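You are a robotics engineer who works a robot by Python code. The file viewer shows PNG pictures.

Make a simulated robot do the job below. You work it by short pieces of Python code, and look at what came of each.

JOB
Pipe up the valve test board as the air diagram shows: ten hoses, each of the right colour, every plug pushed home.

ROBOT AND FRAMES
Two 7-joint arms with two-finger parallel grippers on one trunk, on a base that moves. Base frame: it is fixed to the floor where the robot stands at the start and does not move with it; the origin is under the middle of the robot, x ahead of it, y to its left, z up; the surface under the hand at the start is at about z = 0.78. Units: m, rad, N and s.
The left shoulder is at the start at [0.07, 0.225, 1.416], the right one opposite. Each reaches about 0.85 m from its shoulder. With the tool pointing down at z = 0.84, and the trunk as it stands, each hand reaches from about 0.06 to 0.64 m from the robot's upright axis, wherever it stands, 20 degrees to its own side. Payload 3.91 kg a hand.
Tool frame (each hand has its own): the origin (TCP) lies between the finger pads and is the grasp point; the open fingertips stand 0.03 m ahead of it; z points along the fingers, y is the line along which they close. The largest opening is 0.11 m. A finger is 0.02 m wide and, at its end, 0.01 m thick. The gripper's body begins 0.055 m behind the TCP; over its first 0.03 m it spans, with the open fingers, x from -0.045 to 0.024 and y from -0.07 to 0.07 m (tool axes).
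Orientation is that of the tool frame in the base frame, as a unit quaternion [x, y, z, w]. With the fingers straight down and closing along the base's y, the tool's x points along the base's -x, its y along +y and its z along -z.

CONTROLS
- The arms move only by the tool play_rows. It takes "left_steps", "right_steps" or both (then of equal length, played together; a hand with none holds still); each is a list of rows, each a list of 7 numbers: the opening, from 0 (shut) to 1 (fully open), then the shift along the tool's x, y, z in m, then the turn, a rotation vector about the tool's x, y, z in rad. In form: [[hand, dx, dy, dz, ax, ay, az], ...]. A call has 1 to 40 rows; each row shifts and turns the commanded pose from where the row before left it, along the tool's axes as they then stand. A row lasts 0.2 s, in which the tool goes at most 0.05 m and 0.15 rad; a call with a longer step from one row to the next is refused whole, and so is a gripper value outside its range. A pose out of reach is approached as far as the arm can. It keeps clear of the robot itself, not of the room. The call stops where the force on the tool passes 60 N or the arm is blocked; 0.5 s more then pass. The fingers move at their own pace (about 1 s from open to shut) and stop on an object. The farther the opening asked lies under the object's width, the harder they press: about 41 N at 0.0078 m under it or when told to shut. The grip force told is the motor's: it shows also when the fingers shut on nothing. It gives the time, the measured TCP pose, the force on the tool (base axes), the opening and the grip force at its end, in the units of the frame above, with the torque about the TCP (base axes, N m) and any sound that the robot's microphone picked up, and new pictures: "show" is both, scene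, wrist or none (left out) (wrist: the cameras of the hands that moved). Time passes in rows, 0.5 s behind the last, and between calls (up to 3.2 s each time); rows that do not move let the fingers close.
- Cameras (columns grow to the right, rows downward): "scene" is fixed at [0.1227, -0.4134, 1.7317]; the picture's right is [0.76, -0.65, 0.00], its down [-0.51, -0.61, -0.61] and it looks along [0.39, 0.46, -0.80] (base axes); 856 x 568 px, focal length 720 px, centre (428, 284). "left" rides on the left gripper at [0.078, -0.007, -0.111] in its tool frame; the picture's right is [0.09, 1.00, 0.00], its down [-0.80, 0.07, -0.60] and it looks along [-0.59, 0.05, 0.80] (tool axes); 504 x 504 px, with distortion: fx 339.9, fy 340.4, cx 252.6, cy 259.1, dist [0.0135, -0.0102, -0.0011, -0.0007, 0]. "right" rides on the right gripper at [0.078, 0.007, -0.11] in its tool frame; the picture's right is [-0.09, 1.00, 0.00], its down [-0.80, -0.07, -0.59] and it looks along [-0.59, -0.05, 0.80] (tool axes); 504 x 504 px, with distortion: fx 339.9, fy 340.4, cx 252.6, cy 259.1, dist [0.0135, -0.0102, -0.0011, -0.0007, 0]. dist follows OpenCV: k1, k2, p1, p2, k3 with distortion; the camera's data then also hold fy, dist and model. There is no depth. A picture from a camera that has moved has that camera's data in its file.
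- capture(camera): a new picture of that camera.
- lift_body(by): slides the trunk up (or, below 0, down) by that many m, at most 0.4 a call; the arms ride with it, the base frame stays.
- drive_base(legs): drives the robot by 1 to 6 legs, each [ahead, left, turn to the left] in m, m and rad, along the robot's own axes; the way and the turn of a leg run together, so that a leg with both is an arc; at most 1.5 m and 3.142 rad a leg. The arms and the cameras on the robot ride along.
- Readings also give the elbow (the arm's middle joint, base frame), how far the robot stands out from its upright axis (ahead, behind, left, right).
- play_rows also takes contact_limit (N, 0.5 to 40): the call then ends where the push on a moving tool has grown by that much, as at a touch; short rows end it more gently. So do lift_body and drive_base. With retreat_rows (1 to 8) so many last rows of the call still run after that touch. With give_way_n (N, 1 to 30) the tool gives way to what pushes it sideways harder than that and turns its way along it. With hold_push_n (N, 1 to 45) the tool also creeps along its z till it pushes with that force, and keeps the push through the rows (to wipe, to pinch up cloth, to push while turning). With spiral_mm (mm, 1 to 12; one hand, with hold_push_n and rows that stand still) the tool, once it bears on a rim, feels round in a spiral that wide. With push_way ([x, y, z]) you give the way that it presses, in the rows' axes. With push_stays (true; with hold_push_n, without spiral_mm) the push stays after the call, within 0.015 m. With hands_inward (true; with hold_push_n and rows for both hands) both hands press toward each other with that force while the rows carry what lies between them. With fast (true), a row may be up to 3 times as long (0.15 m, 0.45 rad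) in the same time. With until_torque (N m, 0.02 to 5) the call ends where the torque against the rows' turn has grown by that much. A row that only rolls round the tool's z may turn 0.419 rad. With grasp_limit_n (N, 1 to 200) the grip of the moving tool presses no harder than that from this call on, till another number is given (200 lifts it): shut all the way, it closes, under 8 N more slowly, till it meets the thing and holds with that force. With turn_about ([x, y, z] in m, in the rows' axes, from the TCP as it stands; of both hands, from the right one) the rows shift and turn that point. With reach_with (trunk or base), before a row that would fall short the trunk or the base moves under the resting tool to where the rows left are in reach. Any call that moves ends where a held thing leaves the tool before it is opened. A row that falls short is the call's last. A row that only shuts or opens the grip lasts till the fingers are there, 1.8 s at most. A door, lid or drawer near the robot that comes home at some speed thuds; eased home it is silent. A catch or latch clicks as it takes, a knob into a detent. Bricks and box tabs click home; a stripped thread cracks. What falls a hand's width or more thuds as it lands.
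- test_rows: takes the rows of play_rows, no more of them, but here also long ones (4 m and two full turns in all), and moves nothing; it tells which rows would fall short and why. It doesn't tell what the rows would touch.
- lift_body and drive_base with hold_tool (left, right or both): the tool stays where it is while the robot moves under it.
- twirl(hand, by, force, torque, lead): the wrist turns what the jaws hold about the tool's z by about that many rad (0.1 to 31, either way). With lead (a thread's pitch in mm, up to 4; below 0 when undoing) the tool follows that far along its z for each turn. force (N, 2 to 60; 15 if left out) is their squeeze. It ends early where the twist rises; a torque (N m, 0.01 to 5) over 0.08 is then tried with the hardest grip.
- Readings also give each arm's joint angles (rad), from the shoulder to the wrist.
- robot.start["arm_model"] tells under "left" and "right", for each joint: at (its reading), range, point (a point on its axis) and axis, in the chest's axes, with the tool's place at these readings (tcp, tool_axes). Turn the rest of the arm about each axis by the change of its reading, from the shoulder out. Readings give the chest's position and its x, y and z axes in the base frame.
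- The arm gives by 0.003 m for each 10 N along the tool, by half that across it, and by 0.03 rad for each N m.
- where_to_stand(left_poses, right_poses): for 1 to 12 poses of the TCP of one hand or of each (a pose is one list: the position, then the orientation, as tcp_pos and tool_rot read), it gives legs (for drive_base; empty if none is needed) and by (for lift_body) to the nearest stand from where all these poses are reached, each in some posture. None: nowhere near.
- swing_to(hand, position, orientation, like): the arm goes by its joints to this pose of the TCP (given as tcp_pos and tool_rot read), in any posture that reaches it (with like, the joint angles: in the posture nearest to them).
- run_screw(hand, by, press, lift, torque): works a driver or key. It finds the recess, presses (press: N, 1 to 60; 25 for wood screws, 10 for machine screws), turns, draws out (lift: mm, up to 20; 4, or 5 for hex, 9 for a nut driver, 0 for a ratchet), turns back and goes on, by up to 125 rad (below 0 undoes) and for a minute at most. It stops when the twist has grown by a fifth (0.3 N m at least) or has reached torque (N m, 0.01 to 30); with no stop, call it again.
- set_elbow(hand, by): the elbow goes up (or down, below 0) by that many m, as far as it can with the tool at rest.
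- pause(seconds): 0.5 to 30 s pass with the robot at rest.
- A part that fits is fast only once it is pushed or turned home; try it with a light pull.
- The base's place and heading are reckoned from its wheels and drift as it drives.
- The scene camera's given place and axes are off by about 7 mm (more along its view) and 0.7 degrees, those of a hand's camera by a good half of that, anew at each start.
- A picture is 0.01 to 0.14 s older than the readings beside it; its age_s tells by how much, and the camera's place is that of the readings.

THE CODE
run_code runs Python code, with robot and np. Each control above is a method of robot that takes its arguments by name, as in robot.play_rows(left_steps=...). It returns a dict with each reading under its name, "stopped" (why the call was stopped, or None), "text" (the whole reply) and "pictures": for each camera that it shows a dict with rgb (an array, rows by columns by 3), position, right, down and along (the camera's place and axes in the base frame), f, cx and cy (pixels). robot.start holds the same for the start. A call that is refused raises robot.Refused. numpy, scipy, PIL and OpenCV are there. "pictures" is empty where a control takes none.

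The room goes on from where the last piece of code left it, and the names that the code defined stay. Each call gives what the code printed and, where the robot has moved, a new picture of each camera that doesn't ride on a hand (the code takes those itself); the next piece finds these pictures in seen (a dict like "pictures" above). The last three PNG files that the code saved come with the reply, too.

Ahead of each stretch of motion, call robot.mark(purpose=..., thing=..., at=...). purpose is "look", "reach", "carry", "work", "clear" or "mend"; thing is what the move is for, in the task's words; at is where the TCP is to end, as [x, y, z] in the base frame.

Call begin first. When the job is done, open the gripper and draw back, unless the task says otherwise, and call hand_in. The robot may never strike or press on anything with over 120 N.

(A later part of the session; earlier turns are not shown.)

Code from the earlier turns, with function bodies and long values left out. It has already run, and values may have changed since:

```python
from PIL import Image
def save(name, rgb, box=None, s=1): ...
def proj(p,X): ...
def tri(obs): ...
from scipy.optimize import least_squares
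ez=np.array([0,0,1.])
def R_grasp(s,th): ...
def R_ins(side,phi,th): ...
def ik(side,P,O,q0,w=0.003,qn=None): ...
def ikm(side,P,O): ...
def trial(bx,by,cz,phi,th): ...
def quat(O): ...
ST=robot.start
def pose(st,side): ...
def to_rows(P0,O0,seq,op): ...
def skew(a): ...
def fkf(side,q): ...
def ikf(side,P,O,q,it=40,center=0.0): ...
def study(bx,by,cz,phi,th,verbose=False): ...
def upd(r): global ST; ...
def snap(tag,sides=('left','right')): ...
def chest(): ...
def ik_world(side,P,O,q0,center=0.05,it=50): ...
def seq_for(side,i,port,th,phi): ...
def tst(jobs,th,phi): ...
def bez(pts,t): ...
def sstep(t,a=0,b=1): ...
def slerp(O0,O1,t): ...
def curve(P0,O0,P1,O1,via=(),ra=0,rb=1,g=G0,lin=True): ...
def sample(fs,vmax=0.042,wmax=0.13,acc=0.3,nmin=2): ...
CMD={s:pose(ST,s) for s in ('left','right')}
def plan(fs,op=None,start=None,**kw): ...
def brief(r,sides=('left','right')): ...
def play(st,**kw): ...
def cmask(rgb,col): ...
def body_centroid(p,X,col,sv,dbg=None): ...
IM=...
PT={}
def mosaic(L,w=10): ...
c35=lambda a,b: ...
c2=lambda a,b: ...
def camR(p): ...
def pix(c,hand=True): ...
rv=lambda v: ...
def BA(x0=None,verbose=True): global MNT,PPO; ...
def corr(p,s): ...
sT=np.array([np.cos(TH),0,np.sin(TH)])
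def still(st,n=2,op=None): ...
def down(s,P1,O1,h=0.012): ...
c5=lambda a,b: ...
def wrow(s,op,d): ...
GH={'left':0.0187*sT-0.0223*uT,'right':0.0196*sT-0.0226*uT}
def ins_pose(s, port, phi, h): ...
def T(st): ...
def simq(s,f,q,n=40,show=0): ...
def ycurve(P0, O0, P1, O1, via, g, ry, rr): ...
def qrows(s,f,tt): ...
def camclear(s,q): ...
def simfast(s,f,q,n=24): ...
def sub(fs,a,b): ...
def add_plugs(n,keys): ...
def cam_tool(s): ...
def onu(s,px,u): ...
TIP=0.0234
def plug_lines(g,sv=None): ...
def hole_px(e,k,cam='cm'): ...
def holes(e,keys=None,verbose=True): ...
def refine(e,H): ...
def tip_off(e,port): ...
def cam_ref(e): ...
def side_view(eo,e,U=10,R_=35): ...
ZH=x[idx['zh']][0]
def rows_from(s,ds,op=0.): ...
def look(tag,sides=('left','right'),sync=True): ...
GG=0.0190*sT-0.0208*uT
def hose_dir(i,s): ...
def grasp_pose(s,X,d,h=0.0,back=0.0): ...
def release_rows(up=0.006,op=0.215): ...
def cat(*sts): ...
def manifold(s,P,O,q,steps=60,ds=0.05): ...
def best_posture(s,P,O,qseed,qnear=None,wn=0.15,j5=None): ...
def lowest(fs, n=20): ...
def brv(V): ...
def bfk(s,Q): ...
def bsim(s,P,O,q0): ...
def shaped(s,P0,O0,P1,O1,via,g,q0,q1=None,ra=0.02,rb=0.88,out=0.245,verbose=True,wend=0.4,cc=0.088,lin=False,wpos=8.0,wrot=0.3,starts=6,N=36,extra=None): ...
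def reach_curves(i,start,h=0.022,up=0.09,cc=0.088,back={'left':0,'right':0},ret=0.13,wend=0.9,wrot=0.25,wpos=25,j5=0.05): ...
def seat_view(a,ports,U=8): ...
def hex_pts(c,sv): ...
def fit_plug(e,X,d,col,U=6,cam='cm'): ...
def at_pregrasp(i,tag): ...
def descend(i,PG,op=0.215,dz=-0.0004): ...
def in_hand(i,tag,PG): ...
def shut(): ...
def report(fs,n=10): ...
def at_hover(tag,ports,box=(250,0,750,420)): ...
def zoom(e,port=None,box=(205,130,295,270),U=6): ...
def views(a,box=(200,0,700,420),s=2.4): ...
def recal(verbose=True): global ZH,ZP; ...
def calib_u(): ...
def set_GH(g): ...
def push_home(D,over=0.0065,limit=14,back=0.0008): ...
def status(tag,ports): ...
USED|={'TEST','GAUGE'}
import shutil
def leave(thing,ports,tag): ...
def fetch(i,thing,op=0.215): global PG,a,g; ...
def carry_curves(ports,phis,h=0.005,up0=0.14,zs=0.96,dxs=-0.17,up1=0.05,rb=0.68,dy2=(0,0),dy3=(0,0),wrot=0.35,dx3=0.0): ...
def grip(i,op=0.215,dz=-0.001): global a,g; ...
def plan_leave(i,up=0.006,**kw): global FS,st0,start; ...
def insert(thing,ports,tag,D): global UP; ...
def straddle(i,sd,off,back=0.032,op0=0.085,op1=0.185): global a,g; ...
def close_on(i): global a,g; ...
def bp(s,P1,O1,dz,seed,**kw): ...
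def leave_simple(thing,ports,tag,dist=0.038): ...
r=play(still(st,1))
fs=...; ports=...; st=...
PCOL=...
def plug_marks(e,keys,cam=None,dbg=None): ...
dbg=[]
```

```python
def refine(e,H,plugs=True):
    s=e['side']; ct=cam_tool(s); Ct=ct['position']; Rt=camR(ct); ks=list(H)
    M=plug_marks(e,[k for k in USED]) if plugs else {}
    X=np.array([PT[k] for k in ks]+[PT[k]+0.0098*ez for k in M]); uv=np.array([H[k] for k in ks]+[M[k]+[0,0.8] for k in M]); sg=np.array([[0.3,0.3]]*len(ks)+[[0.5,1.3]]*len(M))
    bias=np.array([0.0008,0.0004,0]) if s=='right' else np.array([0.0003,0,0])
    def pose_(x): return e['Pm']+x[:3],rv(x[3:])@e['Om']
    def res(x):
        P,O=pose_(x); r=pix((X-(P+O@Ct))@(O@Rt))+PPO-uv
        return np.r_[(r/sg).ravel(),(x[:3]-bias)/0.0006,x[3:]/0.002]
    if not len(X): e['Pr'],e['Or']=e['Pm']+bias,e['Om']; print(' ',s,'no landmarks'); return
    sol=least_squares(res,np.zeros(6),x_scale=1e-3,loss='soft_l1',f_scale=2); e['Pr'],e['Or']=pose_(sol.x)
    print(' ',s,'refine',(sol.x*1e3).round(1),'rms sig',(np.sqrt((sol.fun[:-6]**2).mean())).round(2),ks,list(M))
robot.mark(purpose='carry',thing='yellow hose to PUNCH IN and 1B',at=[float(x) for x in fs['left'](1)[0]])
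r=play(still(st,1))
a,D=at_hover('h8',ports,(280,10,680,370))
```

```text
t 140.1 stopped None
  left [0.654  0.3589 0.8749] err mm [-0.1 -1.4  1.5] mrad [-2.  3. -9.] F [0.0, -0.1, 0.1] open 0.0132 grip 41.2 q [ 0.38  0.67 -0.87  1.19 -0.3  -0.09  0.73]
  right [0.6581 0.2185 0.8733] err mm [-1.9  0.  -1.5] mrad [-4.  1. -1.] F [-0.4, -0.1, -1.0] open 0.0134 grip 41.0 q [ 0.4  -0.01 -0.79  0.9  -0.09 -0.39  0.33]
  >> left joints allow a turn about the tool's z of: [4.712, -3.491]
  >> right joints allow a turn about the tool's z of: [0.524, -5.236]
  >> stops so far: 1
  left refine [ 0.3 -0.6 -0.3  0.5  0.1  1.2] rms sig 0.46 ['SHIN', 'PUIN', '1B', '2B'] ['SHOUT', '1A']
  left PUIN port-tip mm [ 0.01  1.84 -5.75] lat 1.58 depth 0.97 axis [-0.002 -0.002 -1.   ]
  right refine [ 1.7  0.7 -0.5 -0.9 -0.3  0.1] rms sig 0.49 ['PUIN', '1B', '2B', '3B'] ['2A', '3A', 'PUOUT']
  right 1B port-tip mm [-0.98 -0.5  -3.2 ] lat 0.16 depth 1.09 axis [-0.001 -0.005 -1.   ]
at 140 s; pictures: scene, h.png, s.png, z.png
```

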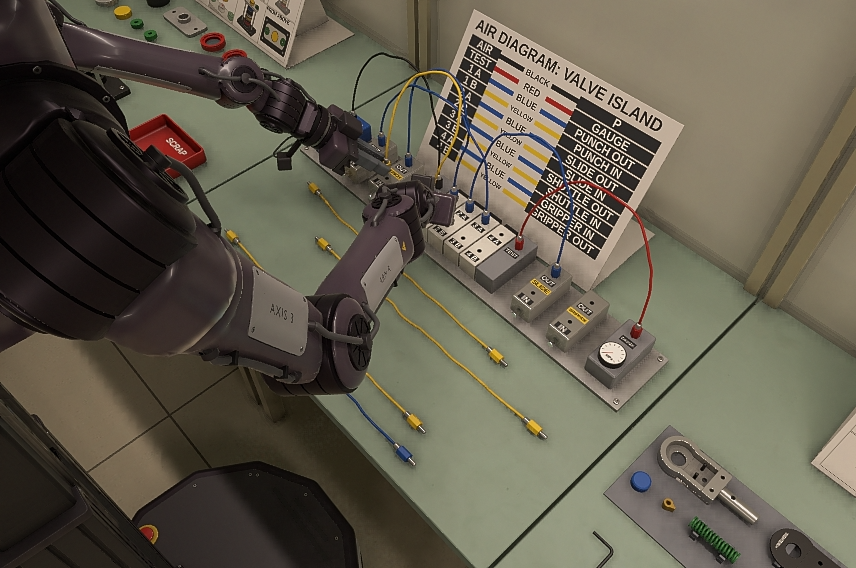

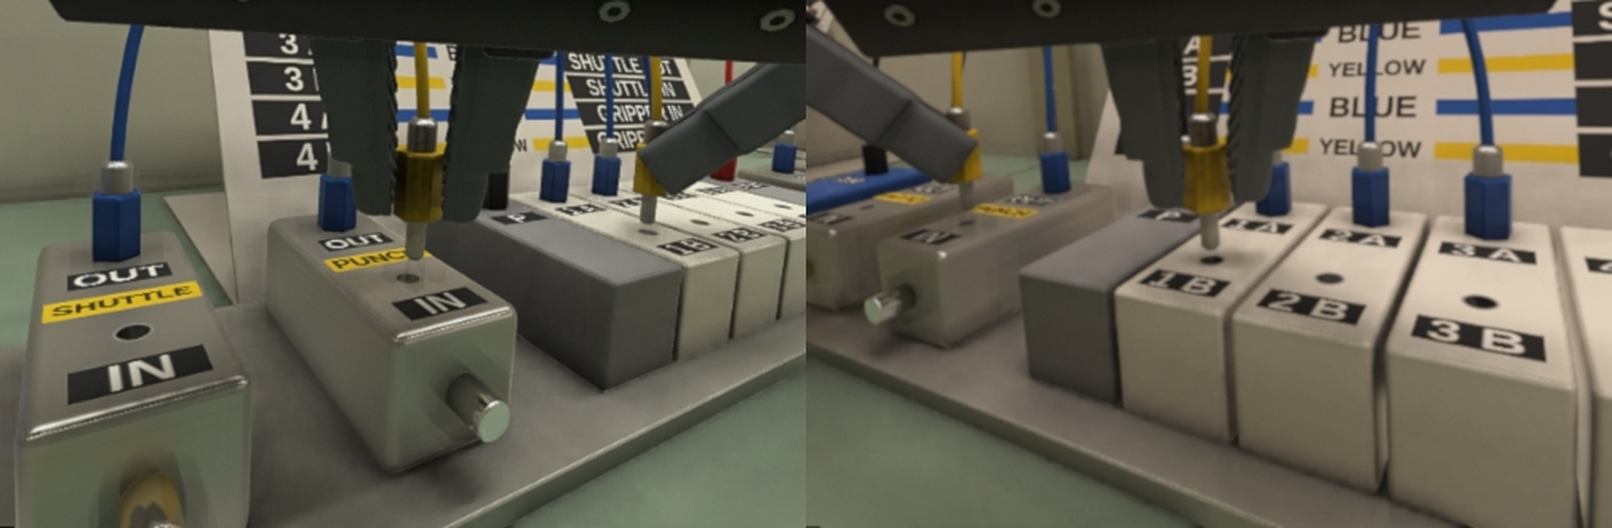

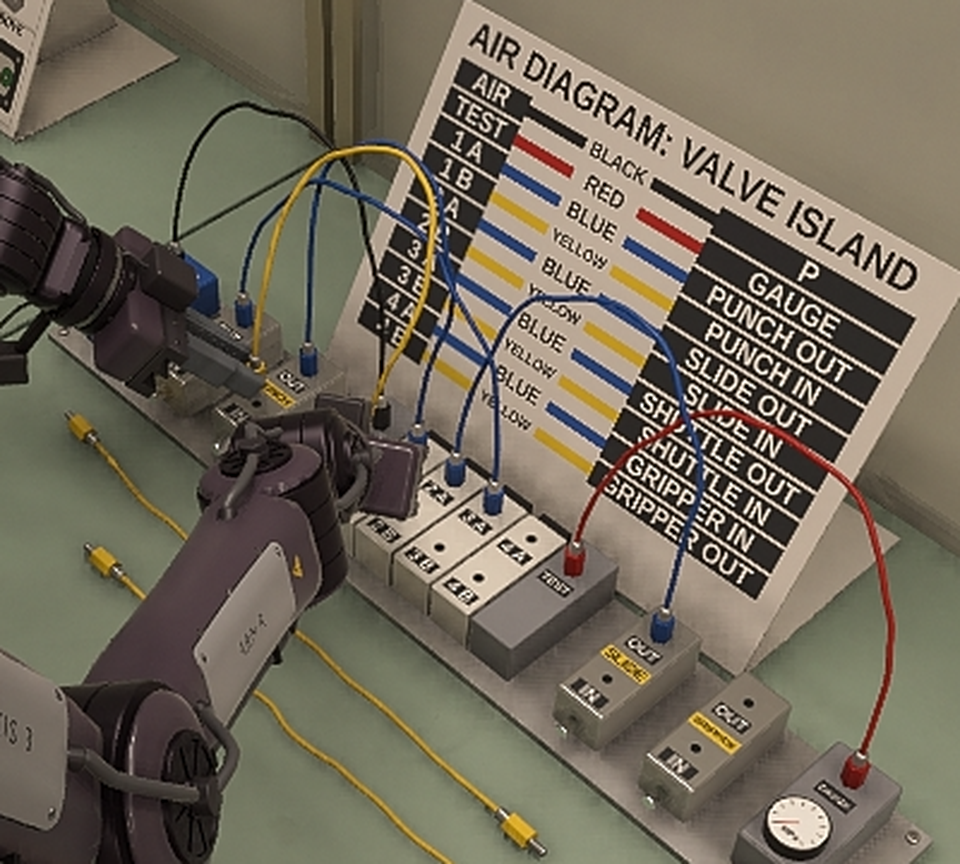

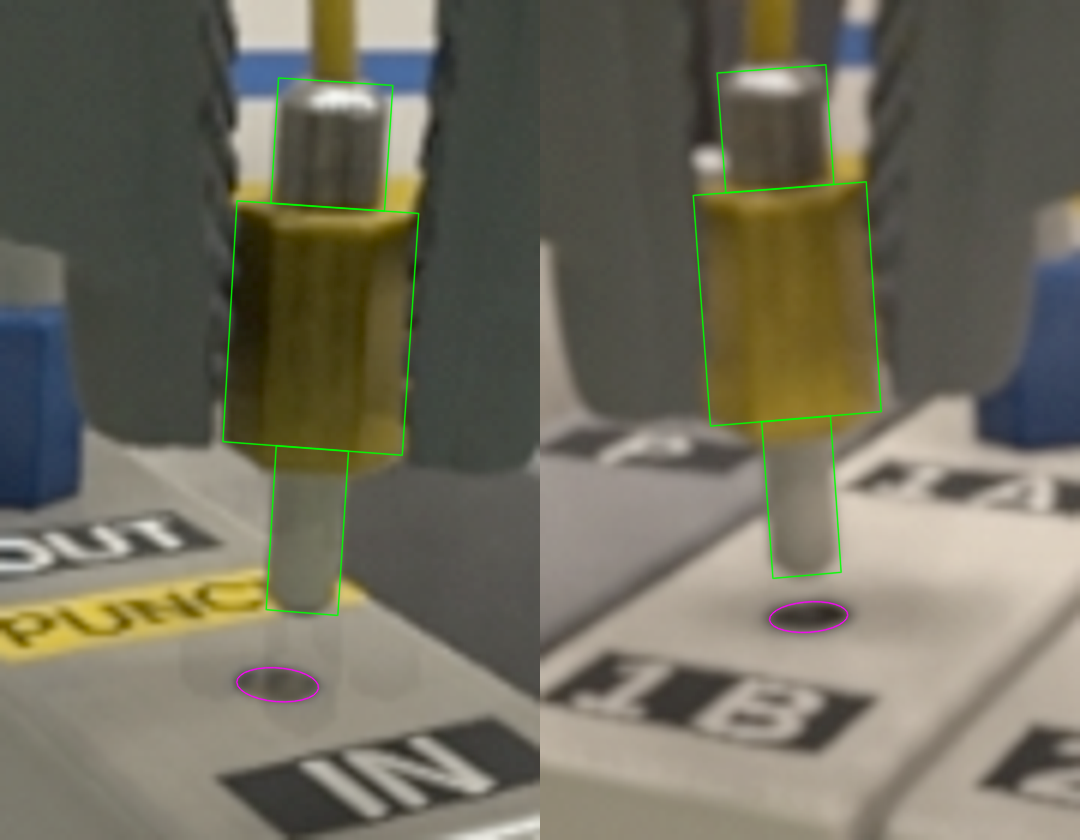

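```python
if insert('yellow hose plugs into PUNCH IN and 1B',ports,'i8',D):
    st0,start=release_rows(UP)
    if UP==0: st0={k:v[1:] for k,v in st0.items()}
    FS=reach_curves(9,start,h=0.02,j5=0.3); report(FS); lowest(FS)
    print(T(cat(st0,plan(FS,{'left':0.215,'right':0.215},start=start))))
```

```text
t 143.1 stopped None
  left [0.6527 0.361  0.8556] err mm [-0.6 -0.6  6.3] mrad [ -5. -14.   0.] F [-3.1, 1.0, 10.7] open 0.0132 grip 40.7 q [ 0.4   0.62 -0.91  1.07 -0.26 -0.01  0.71]
  right [0.6581 0.2178 0.8557] err mm [0.5 0.3 4.8] mrad [  7. -10.   1.] F [-0.2, -3.1, 8.9] open 0.0134 grip 41.3 q [ 0.43 -0.05 -0.79  0.77 -0.07 -0.3   0.31]
  >> left_mean force: [-3.03, 0.66, 12.34]
  >> right_mean force: [0.09, -2.33, 9.5]
  >> left joints allow a turn about the tool's z of: [4.887, -3.665]
  >> right joints allow a turn about the tool's z of: [0.349, -5.061]
  >> heard: snap, snap
  >> stops so far: 1
  left refine [ 0.3 -0.5 -0.6 -0.4  0.3  0.9] rms sig 0.33 ['SHIN'] ['SHOUT', '1A']
  left PUIN port-tip mm [ 0.53  0.07 13.4 ] lat 0.34 depth -0.41 axis [ 0.01  -0.007 -1.   ]
  right refine [ 0.9  0.4  0.  -0.4  0.1  0.2] rms sig 0.37 ['2B', '3B'] ['2A', '3A', 'PUOUT']
  right 1B port-tip mm [-0.26 -0.05 13.79] lat 0.05 depth 0.24 axis [ 0.009  0.001 -1.   ]
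home
left cost 1.53 w [ 0.17 -0.31 -0.1   0.08 -0.11 -0.06 -0.11 -0.31 -0.16  0.02 -0.01 -0.02  0.02 -0.   -0.02] 
   min j2 0.55 margin 0.25 cam 0.085 err 0.0002 end [ 0.14  0.55 -1.24  1.48  0.41 -1.73 -0.8 ] want [ 0.15  0.55 -1.27  1.47  0.5  -1.73 -0.87]
right cost 1.43 w [-0.04 -0.29 -0.02 -0.07 -0.14  0.08  0.17 -0.23  0.12  0.02  0.01 -0.02  0.02  0.01 -0.02] 
   min j2 -0.04 margin 0.2 cam 0.084 err 0.0002 end [ 0.25  0.41 -1.38  1.37  0.48 -1.77 -0.86] want [ 0.26  0.41 -1.4   1.36  0.53 -1.77 -0.9 ]
0.0 [0.672 0.35  0.836] [0.675 0.23  0.837] taut 0.120 [-0. -0. -1.] [-0. -0. -1.] wrists 0.298
0.1 [0.644 0.364 0.864] [0.648 0.209 0.864] taut 0.155 [ 0.  0. -1.] [ 0.   -0.01 -1.  ] wrists 0.333
0.2 [0.609 0.375 0.883] [0.616 0.179 0.883] taut 0.187 [ 0.09  0.14 -0.99] [ 0.09 -0.09 -0.99] wrists 0.353
0.3 [0.57  0.385 0.893] [0.579 0.144 0.893] taut 0.215 [ 0.21  0.38 -0.9 ] [ 0.19 -0.28 -0.94] wrists 0.353
0.4 [0.529 0.393 0.896] [0.54  0.105 0.896] taut 0.246 [ 0.27  0.59 -0.76] [ 0.24 -0.49 -0.84] wrists 0.342
0.5 [0.487 0.4   0.893] [0.5   0.065 0.893] taut 0.280 [ 0.25  0.73 -0.63] [ 0.24 -0.66 -0.71] wrists 0.331
0.6 [0.447 0.406 0.885] [0.462 0.026 0.885] taut 0.315 [ 0.21  0.83 -0.51] [ 0.21 -0.79 -0.58] wrists 0.32
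0.7 [0.411 0.41  0.872] [ 0.429 -0.009  0.871] taut 0.347 [ 0.14  0.91 -0.38] [ 0.16 -0.89 -0.43] wrists 0.289
0.8 [0.382 0.413 0.854] [ 0.401 -0.038  0.854] taut 0.373 [ 0.04  0.98 -0.21] [ 0.09 -0.97 -0.23] wrists 0.236
0.9 [0.362 0.414 0.832] [ 0.382 -0.057  0.833] taut 0.392 [-0.03  1.   -0.04] [ 0.05 -1.   -0.05] wrists 0.19
1.0 [0.355 0.415 0.807] [ 0.376 -0.064  0.808] taut 0.399 [-0.04  1.   -0.  ] [ 0.04 -1.   -0.  ] wrists 0.182
  left lowest [0.359 0.326 0.839] over board [0.634 0.433 0.876]
  right lowest [0.372 0.026 0.839] over board [0.641 0.145 0.878]
every row is in reach
at 143 s; pictures: scene, z.png
```

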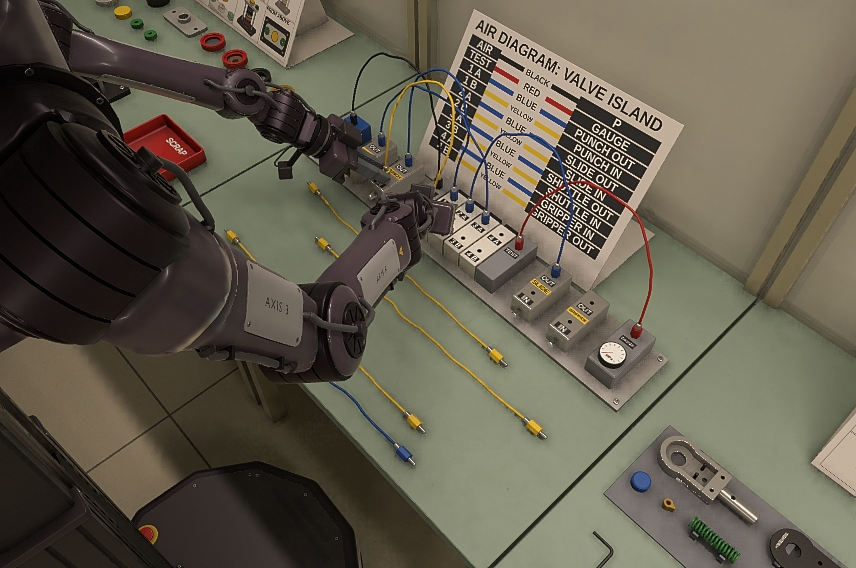

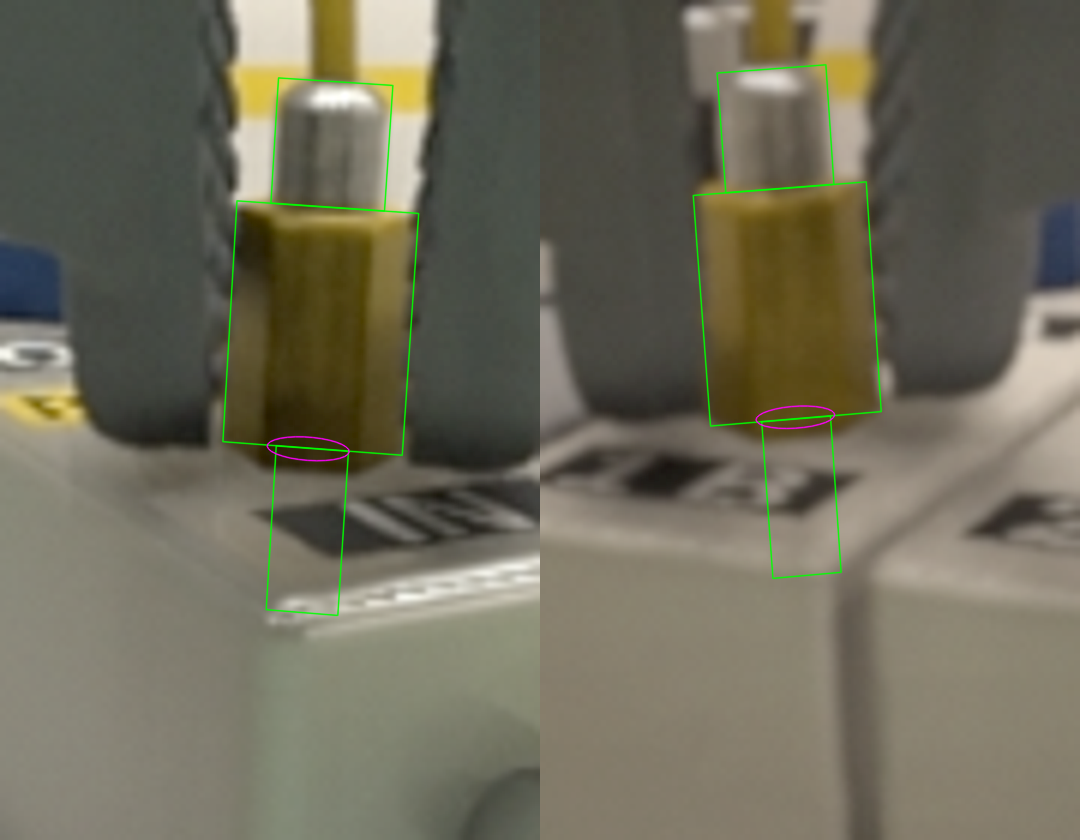

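```python
if leave('yellow hose in PUNCH IN and 1B',ports,'r8') and fetch(9,'blue hose for 4A and GRIPPER IN, both plugs') and grip(9,dz=-0.0008):
    ports=('4A','GRIN')
    fs=carry_curves(ports,(76,60),h=0.045,dy2=(0.01,-0.05),dy3=(0.0,-0.01),dxs=-0.2,up0=0.13,up1=0.025,dx3=-0.04); report(fs); lowest(fs)
    st=plan(fs); print(len(st['left_steps']),T(st))
```

```text
t 145.2 stopped None
  left [0.6241 0.3758 0.8822] err mm [-1.3  0.2 -0.4] mrad [-2.  4. 11.] F [-0.3, 0.5, 0.2] open 0.0233 grip 0.0 q [ 0.3   0.77 -0.87  1.32 -0.26 -0.09  0.77]
  right [0.631  0.1974 0.8845] err mm [0.3 0.9 0.4] mrad [-4.  1. -0.] F [-1.2, 0.6, 0.0] open 0.0232 grip 0.0 q [ 0.29  0.09 -0.78  1.13 -0.09 -0.46  0.32]
  >> left joints allow a turn about the tool's z of: [4.712, -3.491]
  >> right joints allow a turn about the tool's z of: [1.047, -5.061]
  >> stops so far: 1
  left refine [ 0.1 -0.4 -0.2 -0.1  0.3 -0. ] rms sig 0.33 ['SHIN'] ['SHOUT', '1B']
  right refine [-0.   0.3 -0.6  0.1  1.   0. ] rms sig 0.32 ['2B', '3B', '4A', '4B'] ['2A', 'PUIN', '3A']
t 150.5 stopped None
  left [0.3568 0.3958 0.8282] err mm [ 0.7 -0.7 -1.1] mrad [-2.  0.  6.] F [0.5, -0.8, 0.8] open 0.0233 grip 0.0 q [ 0.15  0.56 -1.27  1.48  0.48 -1.73 -0.84]
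  right [ 0.3754 -0.0441  0.8283] err mm [ 0.6 -0.  -1. ] mrad [2. 4. 2.] F [0.0, 0.7, 0.4] open 0.0232 grip 0.0 q [ 0.26  0.42 -1.4   1.38  0.49 -1.77 -0.86]
  >> left joints allow a turn about the tool's z of: [3.491, -0.175]
  >> right joints allow a turn about the tool's z of: [0.175, -3.491]
  >> stops so far: 1
  L9 [0.3555 0.4152 0.7885] vs map mm [ 0.1 -0.3  0. ] yaw diff deg -0.6
  R9 [ 0.3747 -0.064   0.7885] vs map mm [-0.9 -1.   0.1] yaw diff deg 0.8
t 152.1 stopped None
  left [0.3528 0.3963 0.8079] err mm [-3.3  0.1 -0.6] mrad [-2. -0. -5.] F [0.4, 0.2, 0.4] open 0.0233 grip 0.1 q [ 0.14  0.52 -1.27  1.4   0.47 -1.67 -0.83]
  right [ 0.3718 -0.0445  0.809 ] err mm [-1.8  0.6  0.5] mrad [-0.  2. -4.] F [-0.7, 0.3, 3.0] open 0.0231 grip 0.1 q [ 0.24  0.38 -1.39  1.3   0.48 -1.71 -0.85]
  >> left_mean force: [0.16, 0.14, 0.14]
  >> right_mean force: [-0.23, -0.05, 3.27]
  >> left joints allow a turn about the tool's z of: [3.665, -0.349]
  >> right joints allow a turn about the tool's z of: [0.349, -3.665]
  >> stops so far: 1
  left s 0.0195 y 0.0003 u -0.0205 axis y -0.009 z 0.8091
  right s 0.0188 y -0.0007 u -0.0199 axis y 0.024 z 0.8084
t 153.1 stopped None
  left [0.3535 0.3957 0.8092] err mm [-2.6 -0.5  0.7] mrad [ 4.  1. -1.] F [-1.7, 0.0, 2.8] open 0.0134 grip 41.0 q [ 0.14  0.52 -1.28  1.4   0.47 -1.68 -0.83]
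  right [ 0.3729 -0.0429  0.8093] err mm [-0.7  2.2  0.8] mrad [-1.  1. -4.] F [0.8, -0.8, 2.4] open 0.0136 grip 41.2 q [ 0.24  0.38 -1.39  1.3   0.48 -1.72 -0.85]
  >> left_mean force: [-0.3, -0.23, 1.35]
  >> right_mean force: [0.32, -0.69, 2.74]
  >> left joints allow a turn about the tool's z of: [3.665, -0.349]
  >> right joints allow a turn about the tool's z of: [0.349, -3.665]
  >> stops so far: 1
  left s 0.0199 y 0.0003 u -0.0208 axis y -0.006 z 0.8092
  right s 0.0193 y -0.0000 u -0.0208 axis y 0.057 z 0.8093
left cost 1.45 w [ 0.02 -0.08 -0.04  0.02 -0.07 -0.06  0.11 -0.14  0.    0.   -0.   -0.   -0.   -0.   -0.  ] 
   min j2 -0.03 margin 0.32 cam 0.086 err 0.0003 end [ 0.47 -0.03 -0.77  0.89  0.14 -0.55  0.47] want [ 0.64  0.09 -1.16  0.9   0.05 -0.59  0.95]
right cost 2.2 w [ 0.09 -0.2  -0.   -0.03 -0.12  0.09 -0.19 -0.25  0.03  0.    0.   -0.    0.    0.   -0.  ] 
   min j2 0.38 margin 0.29 cam 0.089 err 0.0007 end [ 0.48  0.74 -0.94  1.23 -0.33 -0.11  0.86] want [ 0.2   0.35 -0.12  1.18 -0.64 -0.37  0.23]
0.0 [0.355 0.416 0.787] [ 0.375 -0.064  0.787] taut 0.400 [-0.03  1.   -0.  ] [ 0.06 -1.   -0.  ] wrists 0.182
0.1 [0.362 0.397 0.833] [ 0.381 -0.064  0.834] taut 0.384 [-0.09  0.98 -0.19] [ 0.02 -0.96 -0.27] wrists 0.24
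0.2 [0.383 0.359 0.87 ] [ 0.4   -0.069  0.87 ] taut 0.358 [-0.12  0.89 -0.45] [ 0.08 -0.86 -0.5 ] wrists 0.296
0.3 [0.416 0.31  0.897] [ 0.429 -0.077  0.897] taut 0.329 [-0.09  0.72 -0.69] [ 0.16 -0.74 -0.65] wrists 0.33
0.4 [0.459 0.26  0.914] [ 0.465 -0.084  0.915] taut 0.301 [-0.03  0.5  -0.86] [ 0.19 -0.58 -0.79] wrists 0.348
0.5 [0.509 0.213 0.924] [ 0.507 -0.09   0.924] taut 0.278 [ 0.01  0.26 -0.97] [ 0.14 -0.34 -0.93] wrists 0.363
0.6 [0.563 0.174 0.926] [ 0.551 -0.092  0.926] taut 0.260 [ 0.01  0.06 -1.  ] [ 0.04 -0.09 -1.  ] wrists 0.371
0.7 [0.618 0.146 0.923] [ 0.595 -0.09   0.923] taut 0.237 [ 0.  0. -1.] [ 0. -0. -1.] wrists 0.356
0.8 [0.668 0.129 0.916] [ 0.635 -0.086  0.916] taut 0.217 [ 0.  0. -1.] [ 0. -0. -1.] wrists 0.334
0.9 [0.709 0.121 0.906] [ 0.668 -0.08   0.906] taut 0.205 [ 0.  0. -1.] [ 0. -0. -1.] wrists 0.321
1.0 [0.734 0.12  0.895] [ 0.691 -0.075  0.895] taut 0.199 [ 0.  0. -1.] [ 0. -0. -1.] wrists 0.315
  left lowest [0.358 0.326 0.818] over board [0.671 0.187 0.936]
  right lowest [0.37  0.025 0.818] over board [ 0.65  -0.156  0.936]
24 every row is in reach
at 153 s; pictures: scene, seat.png, h.png, z.png
```

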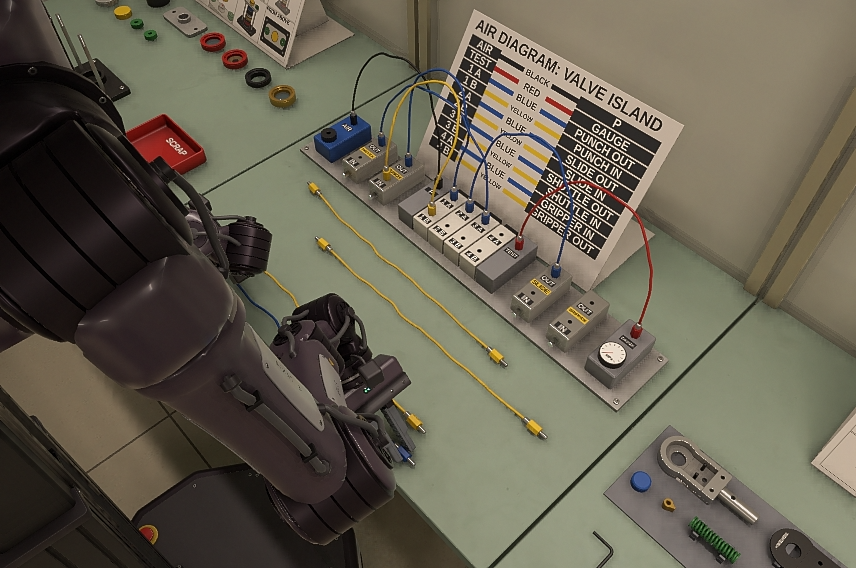

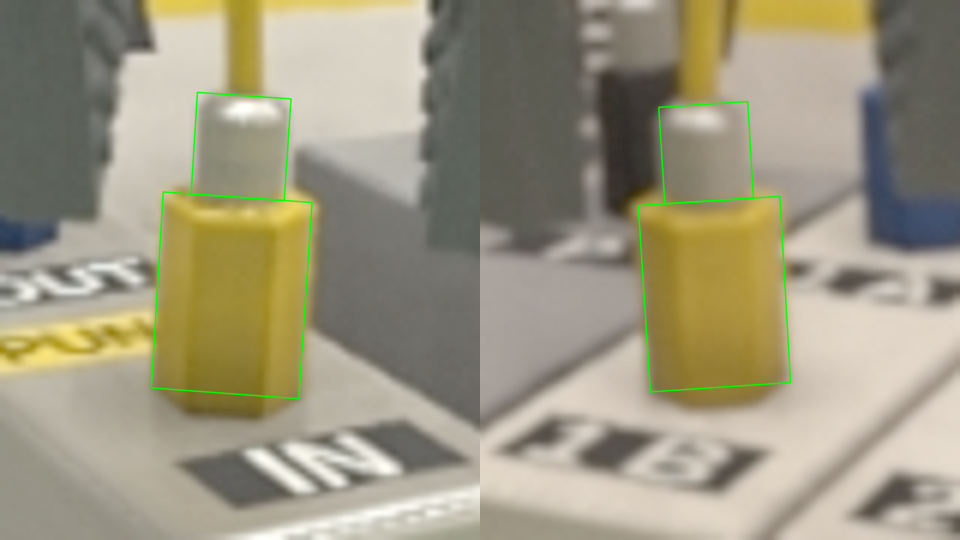

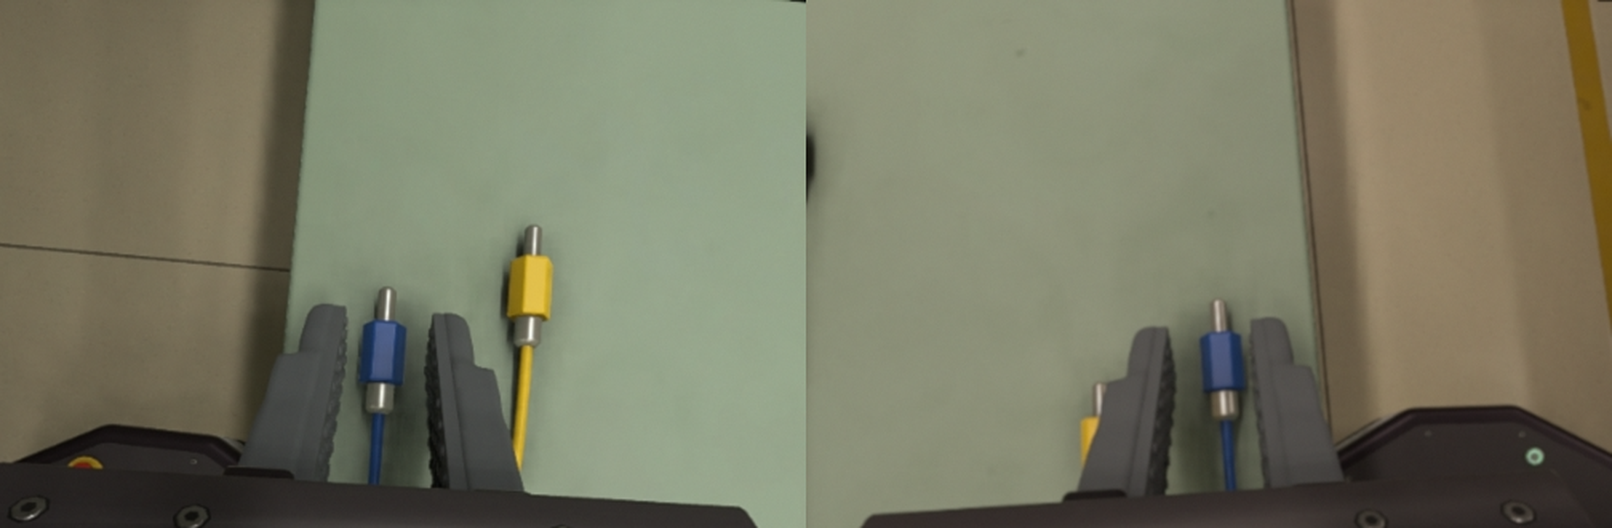

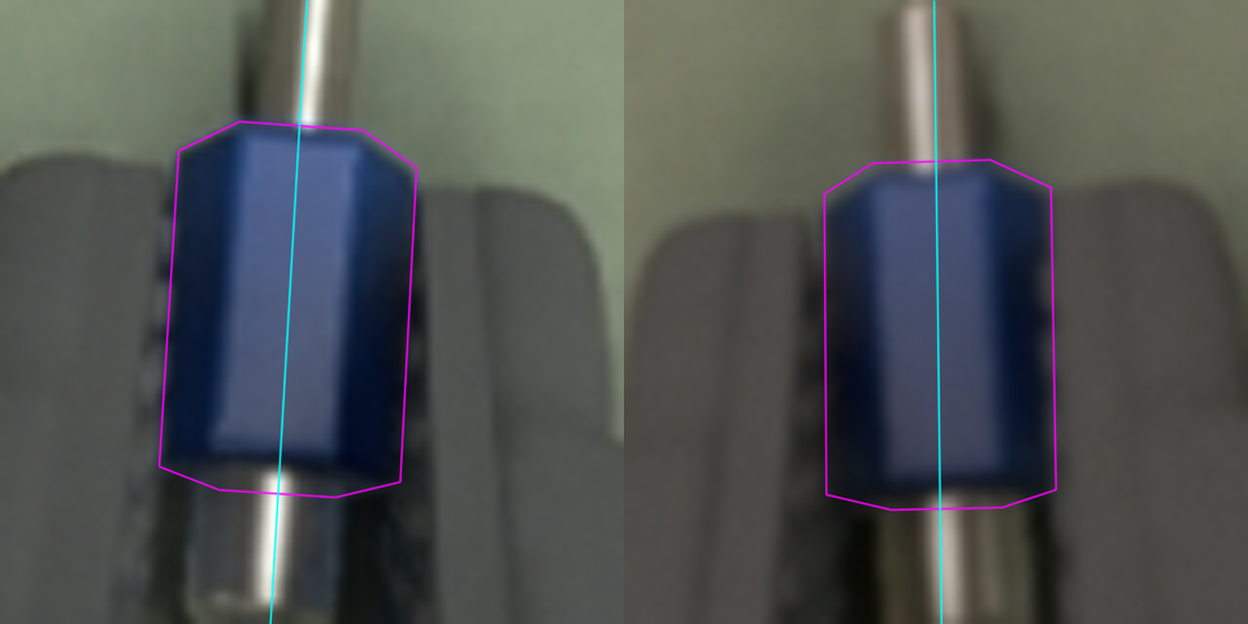

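```python
robot.mark(purpose='carry',thing='blue hose to 4A and GRIPPER IN',at=[float(x) for x in fs['left'](1)[0]-0.04*ez])
r=play(st)
if r['stopped'] is None:
    zz=min((pose(ST,s)[0]+pose(ST,s)[1]@(GH[s]+TIP*sT))[2] for s in GH)-ZH; print('tip height',zz)
    r=upd(robot.lift_body(by=-float(min(0.04,zz-0.005)))); print(r['stopped'],r['chest position'])
    a,D=at_hover('h9',ports,(330,40,730,400))
```

```text
t 159.1 stopped None
  left [0.7096 0.1225 0.9115] err mm [-3.4 -2.5 -3.3] mrad [ 3.  1. -4.] F [0.1, 0.5, -0.4] open 0.0134 grip 41.5 q [ 0.45 -0.01 -0.81  0.95  0.16 -0.58  0.5 ]
  right [ 0.6707 -0.0852  0.913 ] err mm [-1.7  0.3 -1.2] mrad [ 2. -1. -5.] F [-0.7, 0.6, -0.7] open 0.0136 grip 41.1 q [ 0.48  0.77 -0.98  1.28 -0.29 -0.12  0.9 ]
  >> left joints allow a turn about the tool's z of: [5.585, -0.524]
  >> right joints allow a turn about the tool's z of: [3.491, -4.712]
  >> stops so far: 1
tip height 0.041660914181256725
None [0.0827, 0.1444, 1.3844]
  left refine [-0.2  0.6  0.3 -0.5 -0.   0.7] rms sig 0.56 ['2B', '3B', '4A', '4B'] ['2A', 'SLOUT', '3A']
  left 4A port-tip mm [ 2.78  0.84 -6.25] lat 1.48 depth -2.49 axis [-0.001  0.003 -1.   ]
  right refine [ 1.1  0.1  0.1 -0.4 -0.3  0.3] rms sig 0.61 ['SLIN', 'GROUT', 'GRIN'] ['GAUGE']
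  right GRIN port-tip mm [ 0.53 -0.2  -8.67] lat -0.42 depth -0.37 axis [ 0.002 -0.    -1.   ]
at 160 s; pictures: scene, h.png, s.png, z.png
```

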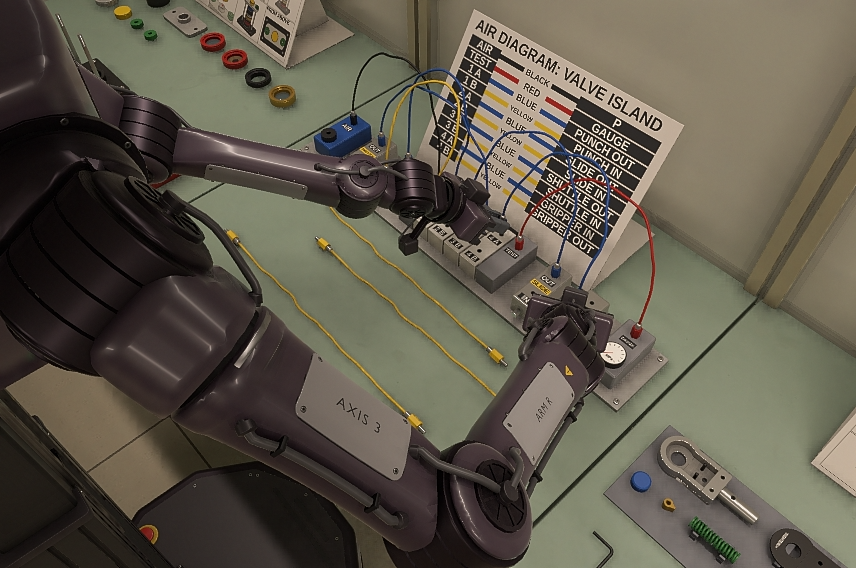

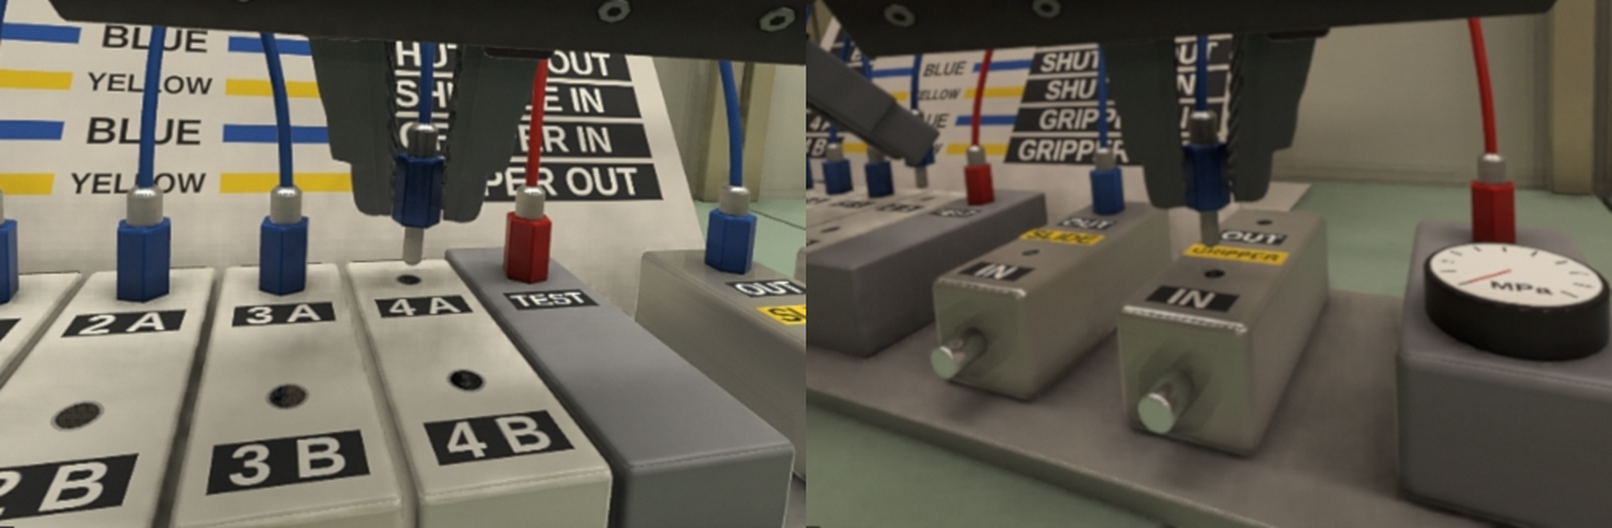

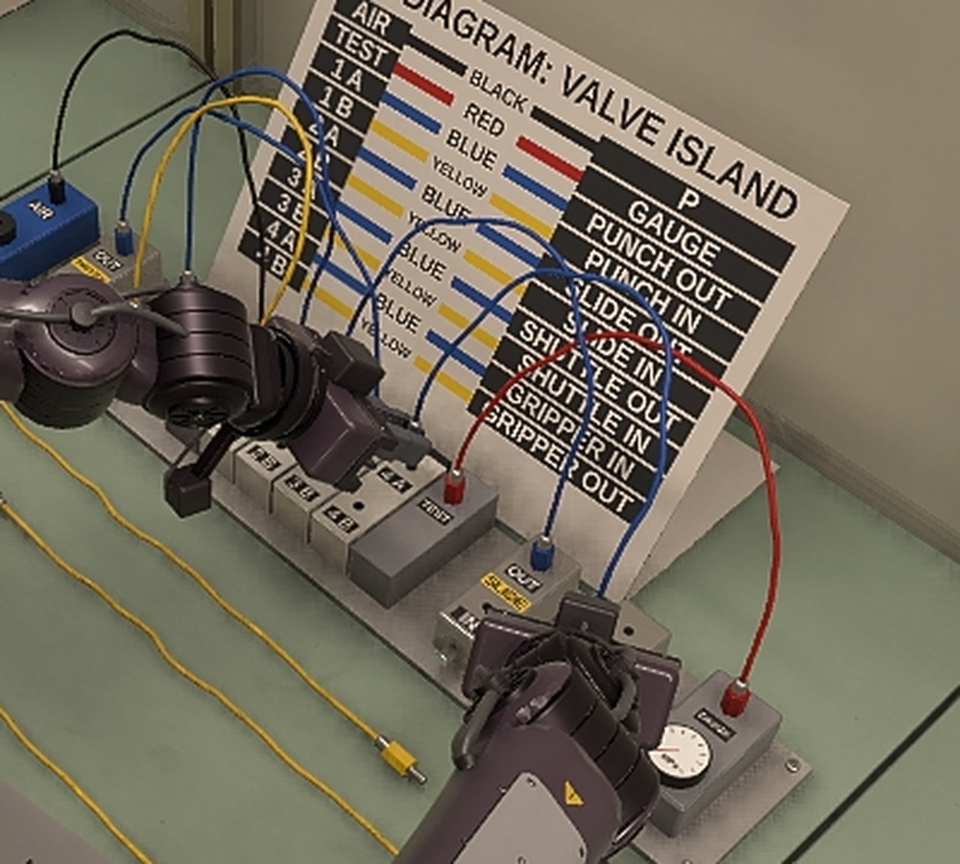

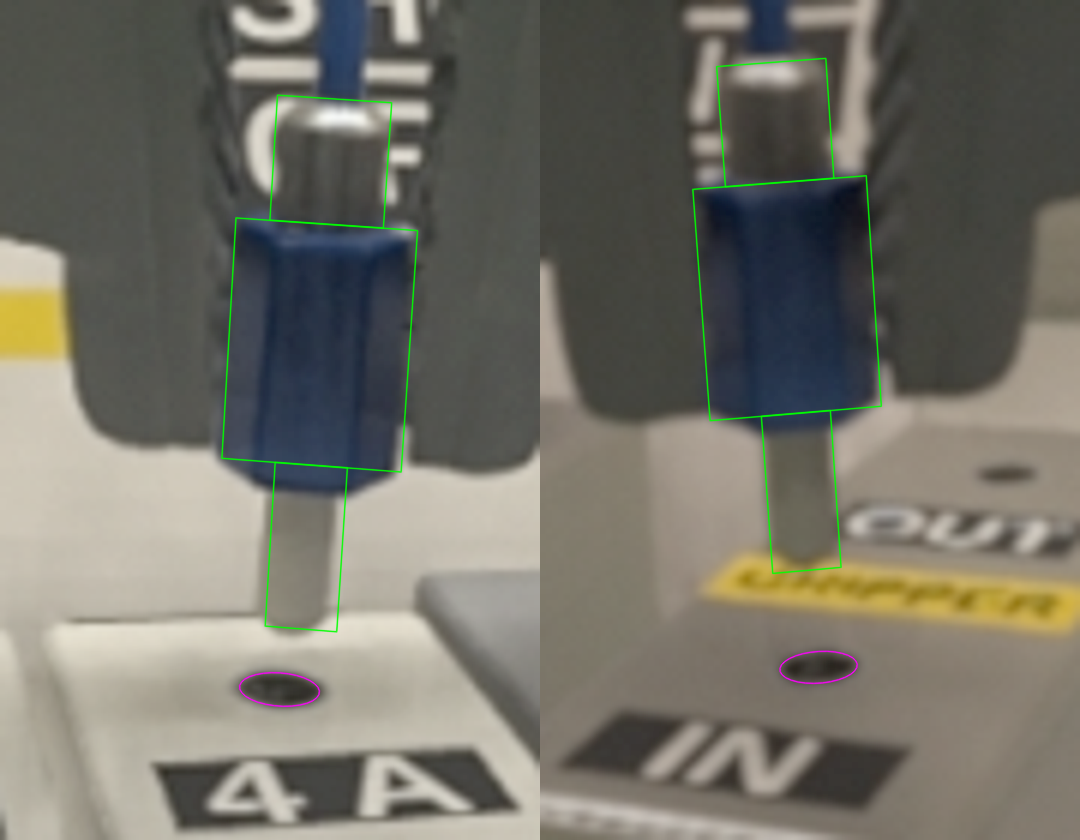

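```python
GH['left'][1]+=0.0006; GH['right'][1]+=0.0002
D={s:tip_off(a[s],p_) for s,p_ in zip(('left','right'),ports)}
if insert('blue hose plugs into 4A and GRIPPER IN',ports,'i9',D):
    st0,start=release_rows(UP)
    if UP==0: st0={k:v[1:] for k,v in st0.items()}
    FS=reach_curves(3,start,h=0.022,j5=0.1,ret=0.15); report(FS); lowest(FS)
    print(T(cat(st0,plan(FS,{'left':0.215,'right':0.215},start=start))))
```

```text
left 4A port-tip mm [ 2.63  0.26 -6.25] lat 0.88 depth -2.49 axis [-0.001  0.003 -1.   ]
  right GRIN port-tip mm [ 0.63 -0.37 -8.67] lat -0.62 depth -0.37 axis [ 0.002 -0.    -1.   ]
t 163.1 stopped stopped in row 12 (right hand): the force on the tool changed by as much as was asked; the commanded pose now lies on the row's line, as far along as the tool got
  left [0.711  0.123  0.8568] err mm [-1.2 -1.   6.7] mrad [ 2. -8.  2.] F [-2.0, 3.2, 1.1] open 0.0134 grip 41.6 q [ 0.48 -0.04 -0.83  0.83  0.17 -0.49  0.52]
  right [ 0.6701 -0.0871  0.856 ] err mm [-0.5 -1.   6.6] mrad [ 9. -7.  5.] F [-2.6, 0.8, 2.5] open 0.0136 grip 40.8 q [ 0.48  0.72 -0.99  1.18 -0.26 -0.06  0.86]
  >> left joints allow a turn about the tool's z of: [5.585, -0.524]
  >> right joints allow a turn about the tool's z of: [3.665, -4.887]
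  >> heard: snap, snap
  >> stops so far: 1
  >> stopped in row 12 (right hand): the force on the tool changed by as much as was asked; the commanded pose now lies on the row's line, as far along as the tool got
  left refine [ 0.7  0.9 -0.5 -0.7 -0.1  0.5] rms sig 0.78 ['2B', '3B', '4B'] ['2A', 'SLOUT', '3A', 'TEST']
  left 4A port-tip mm [-0.42  0.33 12.81] lat 0.28 depth 0.48 axis [ 0.008  0.003 -1.   ]
  right refine [ 0.2  0.5 -0.   1.7  0.7 -0.1] rms sig 1.81 ['SLIN'] ['GAUGE']
  right GRIN port-tip mm [ 0.37  0.28 13.89] lat 0.11 depth -0.46 axis [ 0.009  0.01  -1.   ]
home
left cost 1.35 w [ 0.05 -0.32  0.    0.14 -0.09 -0.   -0.02 -0.21 -0.27  0.02 -0.01 -0.01  0.03 -0.01 -0.02] 
   min j2 -0.03 margin 0.18 cam 0.086 err 0.0002 end [ 0.44  0.16 -1.09  1.05  0.21 -1.78 -0.86] want [ 0.44  0.16 -1.11  1.04  0.29 -1.78 -0.92]
right cost 1.56 w [-0.27 -0.32  0.13  0.01 -0.14  0.02 -0.17 -0.27  0.17  0.02  0.   -0.01  0.02  0.   -0.01] 
   min j2 0.42 margin 0.35 cam 0.087 err 0.0004 end [ 0.4   0.42 -0.94  1.18 -0.12 -1.62 -0.78] want [ 0.39  0.41 -0.98  1.18  0.09 -1.62 -0.96]
0.0 [0.734 0.118 0.838] [ 0.69  -0.076  0.836] taut 0.199 [ 0.01  0.   -1.  ] [ 0.01  0.01 -1.  ] wrists 0.315
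0.1 [0.702 0.13  0.869] [ 0.663 -0.091  0.867] taut 0.225 [ 0.01  0.01 -1.  ] [ 0.01  0.   -1.  ] wrists 0.341
0.2 [0.671 0.149 0.889] [ 0.639 -0.105  0.887] taut 0.246 [ 0.09  0.09 -0.99] [ 0.11 -0.17 -0.98] wrists 0.353
0.3 [0.642 0.173 0.901] [ 0.617 -0.117  0.899] taut 0.263 [ 0.17  0.29 -0.94] [ 0.26 -0.44 -0.86] wrists 0.344
0.4 [0.614 0.201 0.904] [ 0.599 -0.127  0.903] taut 0.281 [ 0.15  0.53 -0.83] [ 0.32 -0.65 -0.69] wrists 0.321
0.5 [0.588 0.23  0.9  ] [ 0.582 -0.135  0.9  ] taut 0.303 [ 0.09  0.75 -0.66] [ 0.28 -0.81 -0.51] wrists 0.292
0.6 [0.564 0.259 0.891] [ 0.568 -0.142  0.891] taut 0.328 [ 0.09  0.89 -0.46] [ 0.22 -0.92 -0.31] wrists 0.258
0.7 [0.544 0.285 0.876] [ 0.557 -0.147  0.877] taut 0.355 [ 0.11  0.95 -0.28] [ 0.16 -0.98 -0.12] wrists 0.222
0.8 [0.528 0.306 0.857] [ 0.548 -0.15   0.858] taut 0.378 [ 0.06  0.99 -0.14] [ 0.11 -0.99 -0.01] wrists 0.192
0.9 [0.517 0.321 0.835] [ 0.543 -0.152  0.836] taut 0.394 [-0.03  1.   -0.03] [ 0.07 -1.    0.01] wrists 0.18
1.0 [0.513 0.326 0.809] [ 0.541 -0.153  0.81 ] taut 0.400 [-0.06  1.   -0.  ] [ 0.06 -1.   -0.  ] wrists 0.182
  left lowest [0.518 0.236 0.841] over board [0.646 0.088 0.878]
  right lowest [ 0.536 -0.064  0.841] over board [ 0.648 -0.158  0.876]
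every row is in reach
at 163 s; pictures: scene, z.png
```

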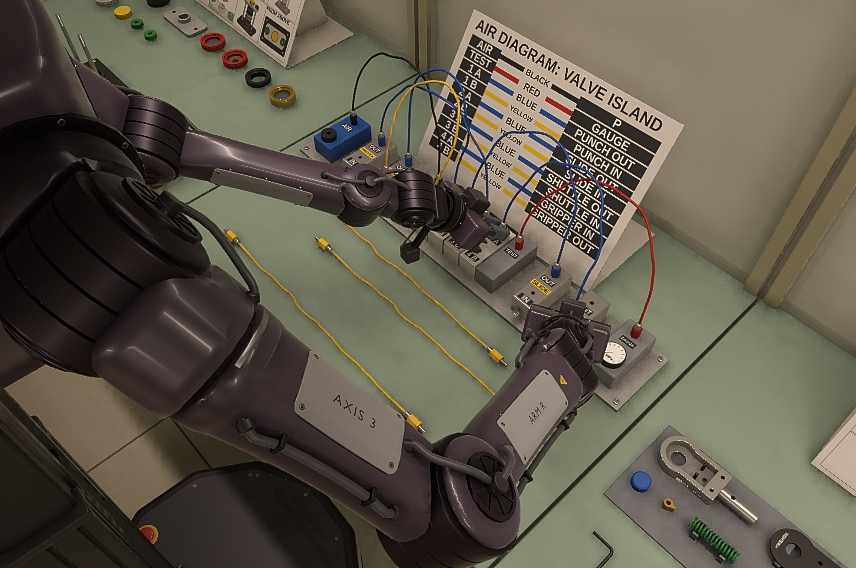

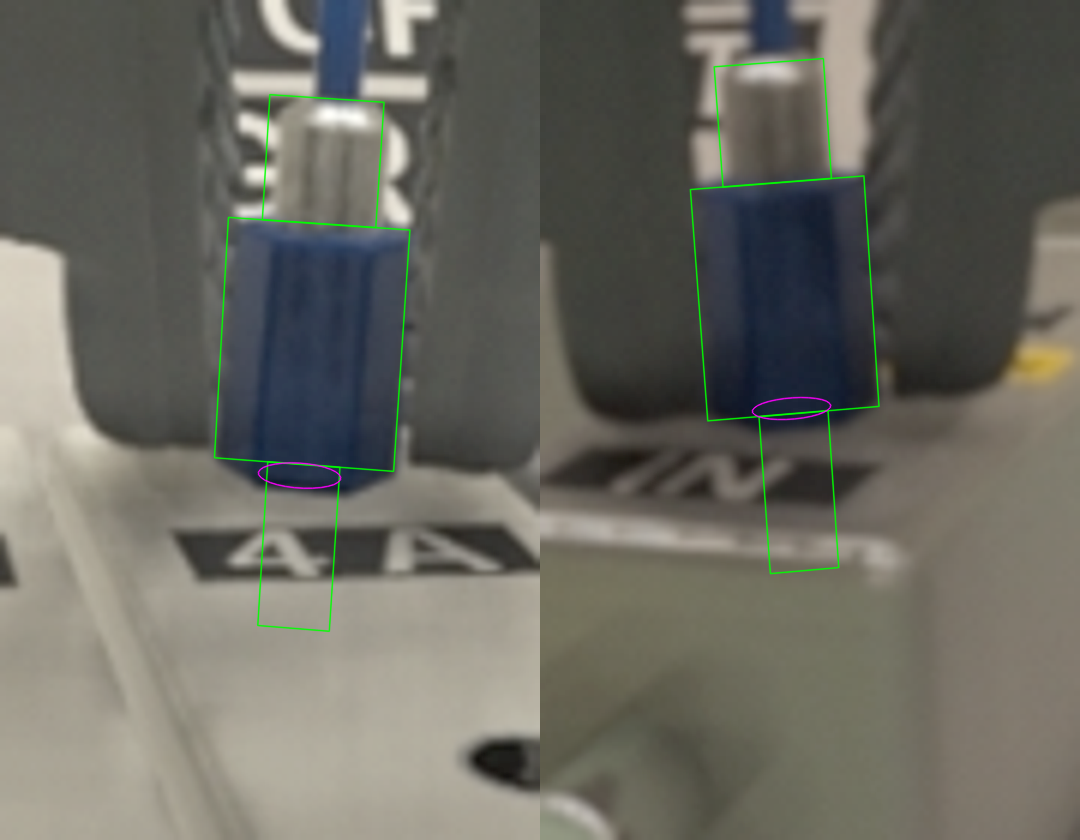

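```python
a=look('chk4a',sync=False); seat_view(a,ports,8)
```

```text
  left refine [ 0.7  0.9 -0.5 -0.6 -0.2  0.6] rms sig 0.79 ['2B', '3B', '4B'] ['2A', 'SLOUT', '3A', 'TEST']
  right refine [ 0.2  0.5 -0.   1.7  0.8 -0.1] rms sig 1.82 ['SLIN'] ['GAUGE']
at 163 s; pictures: z.png
```

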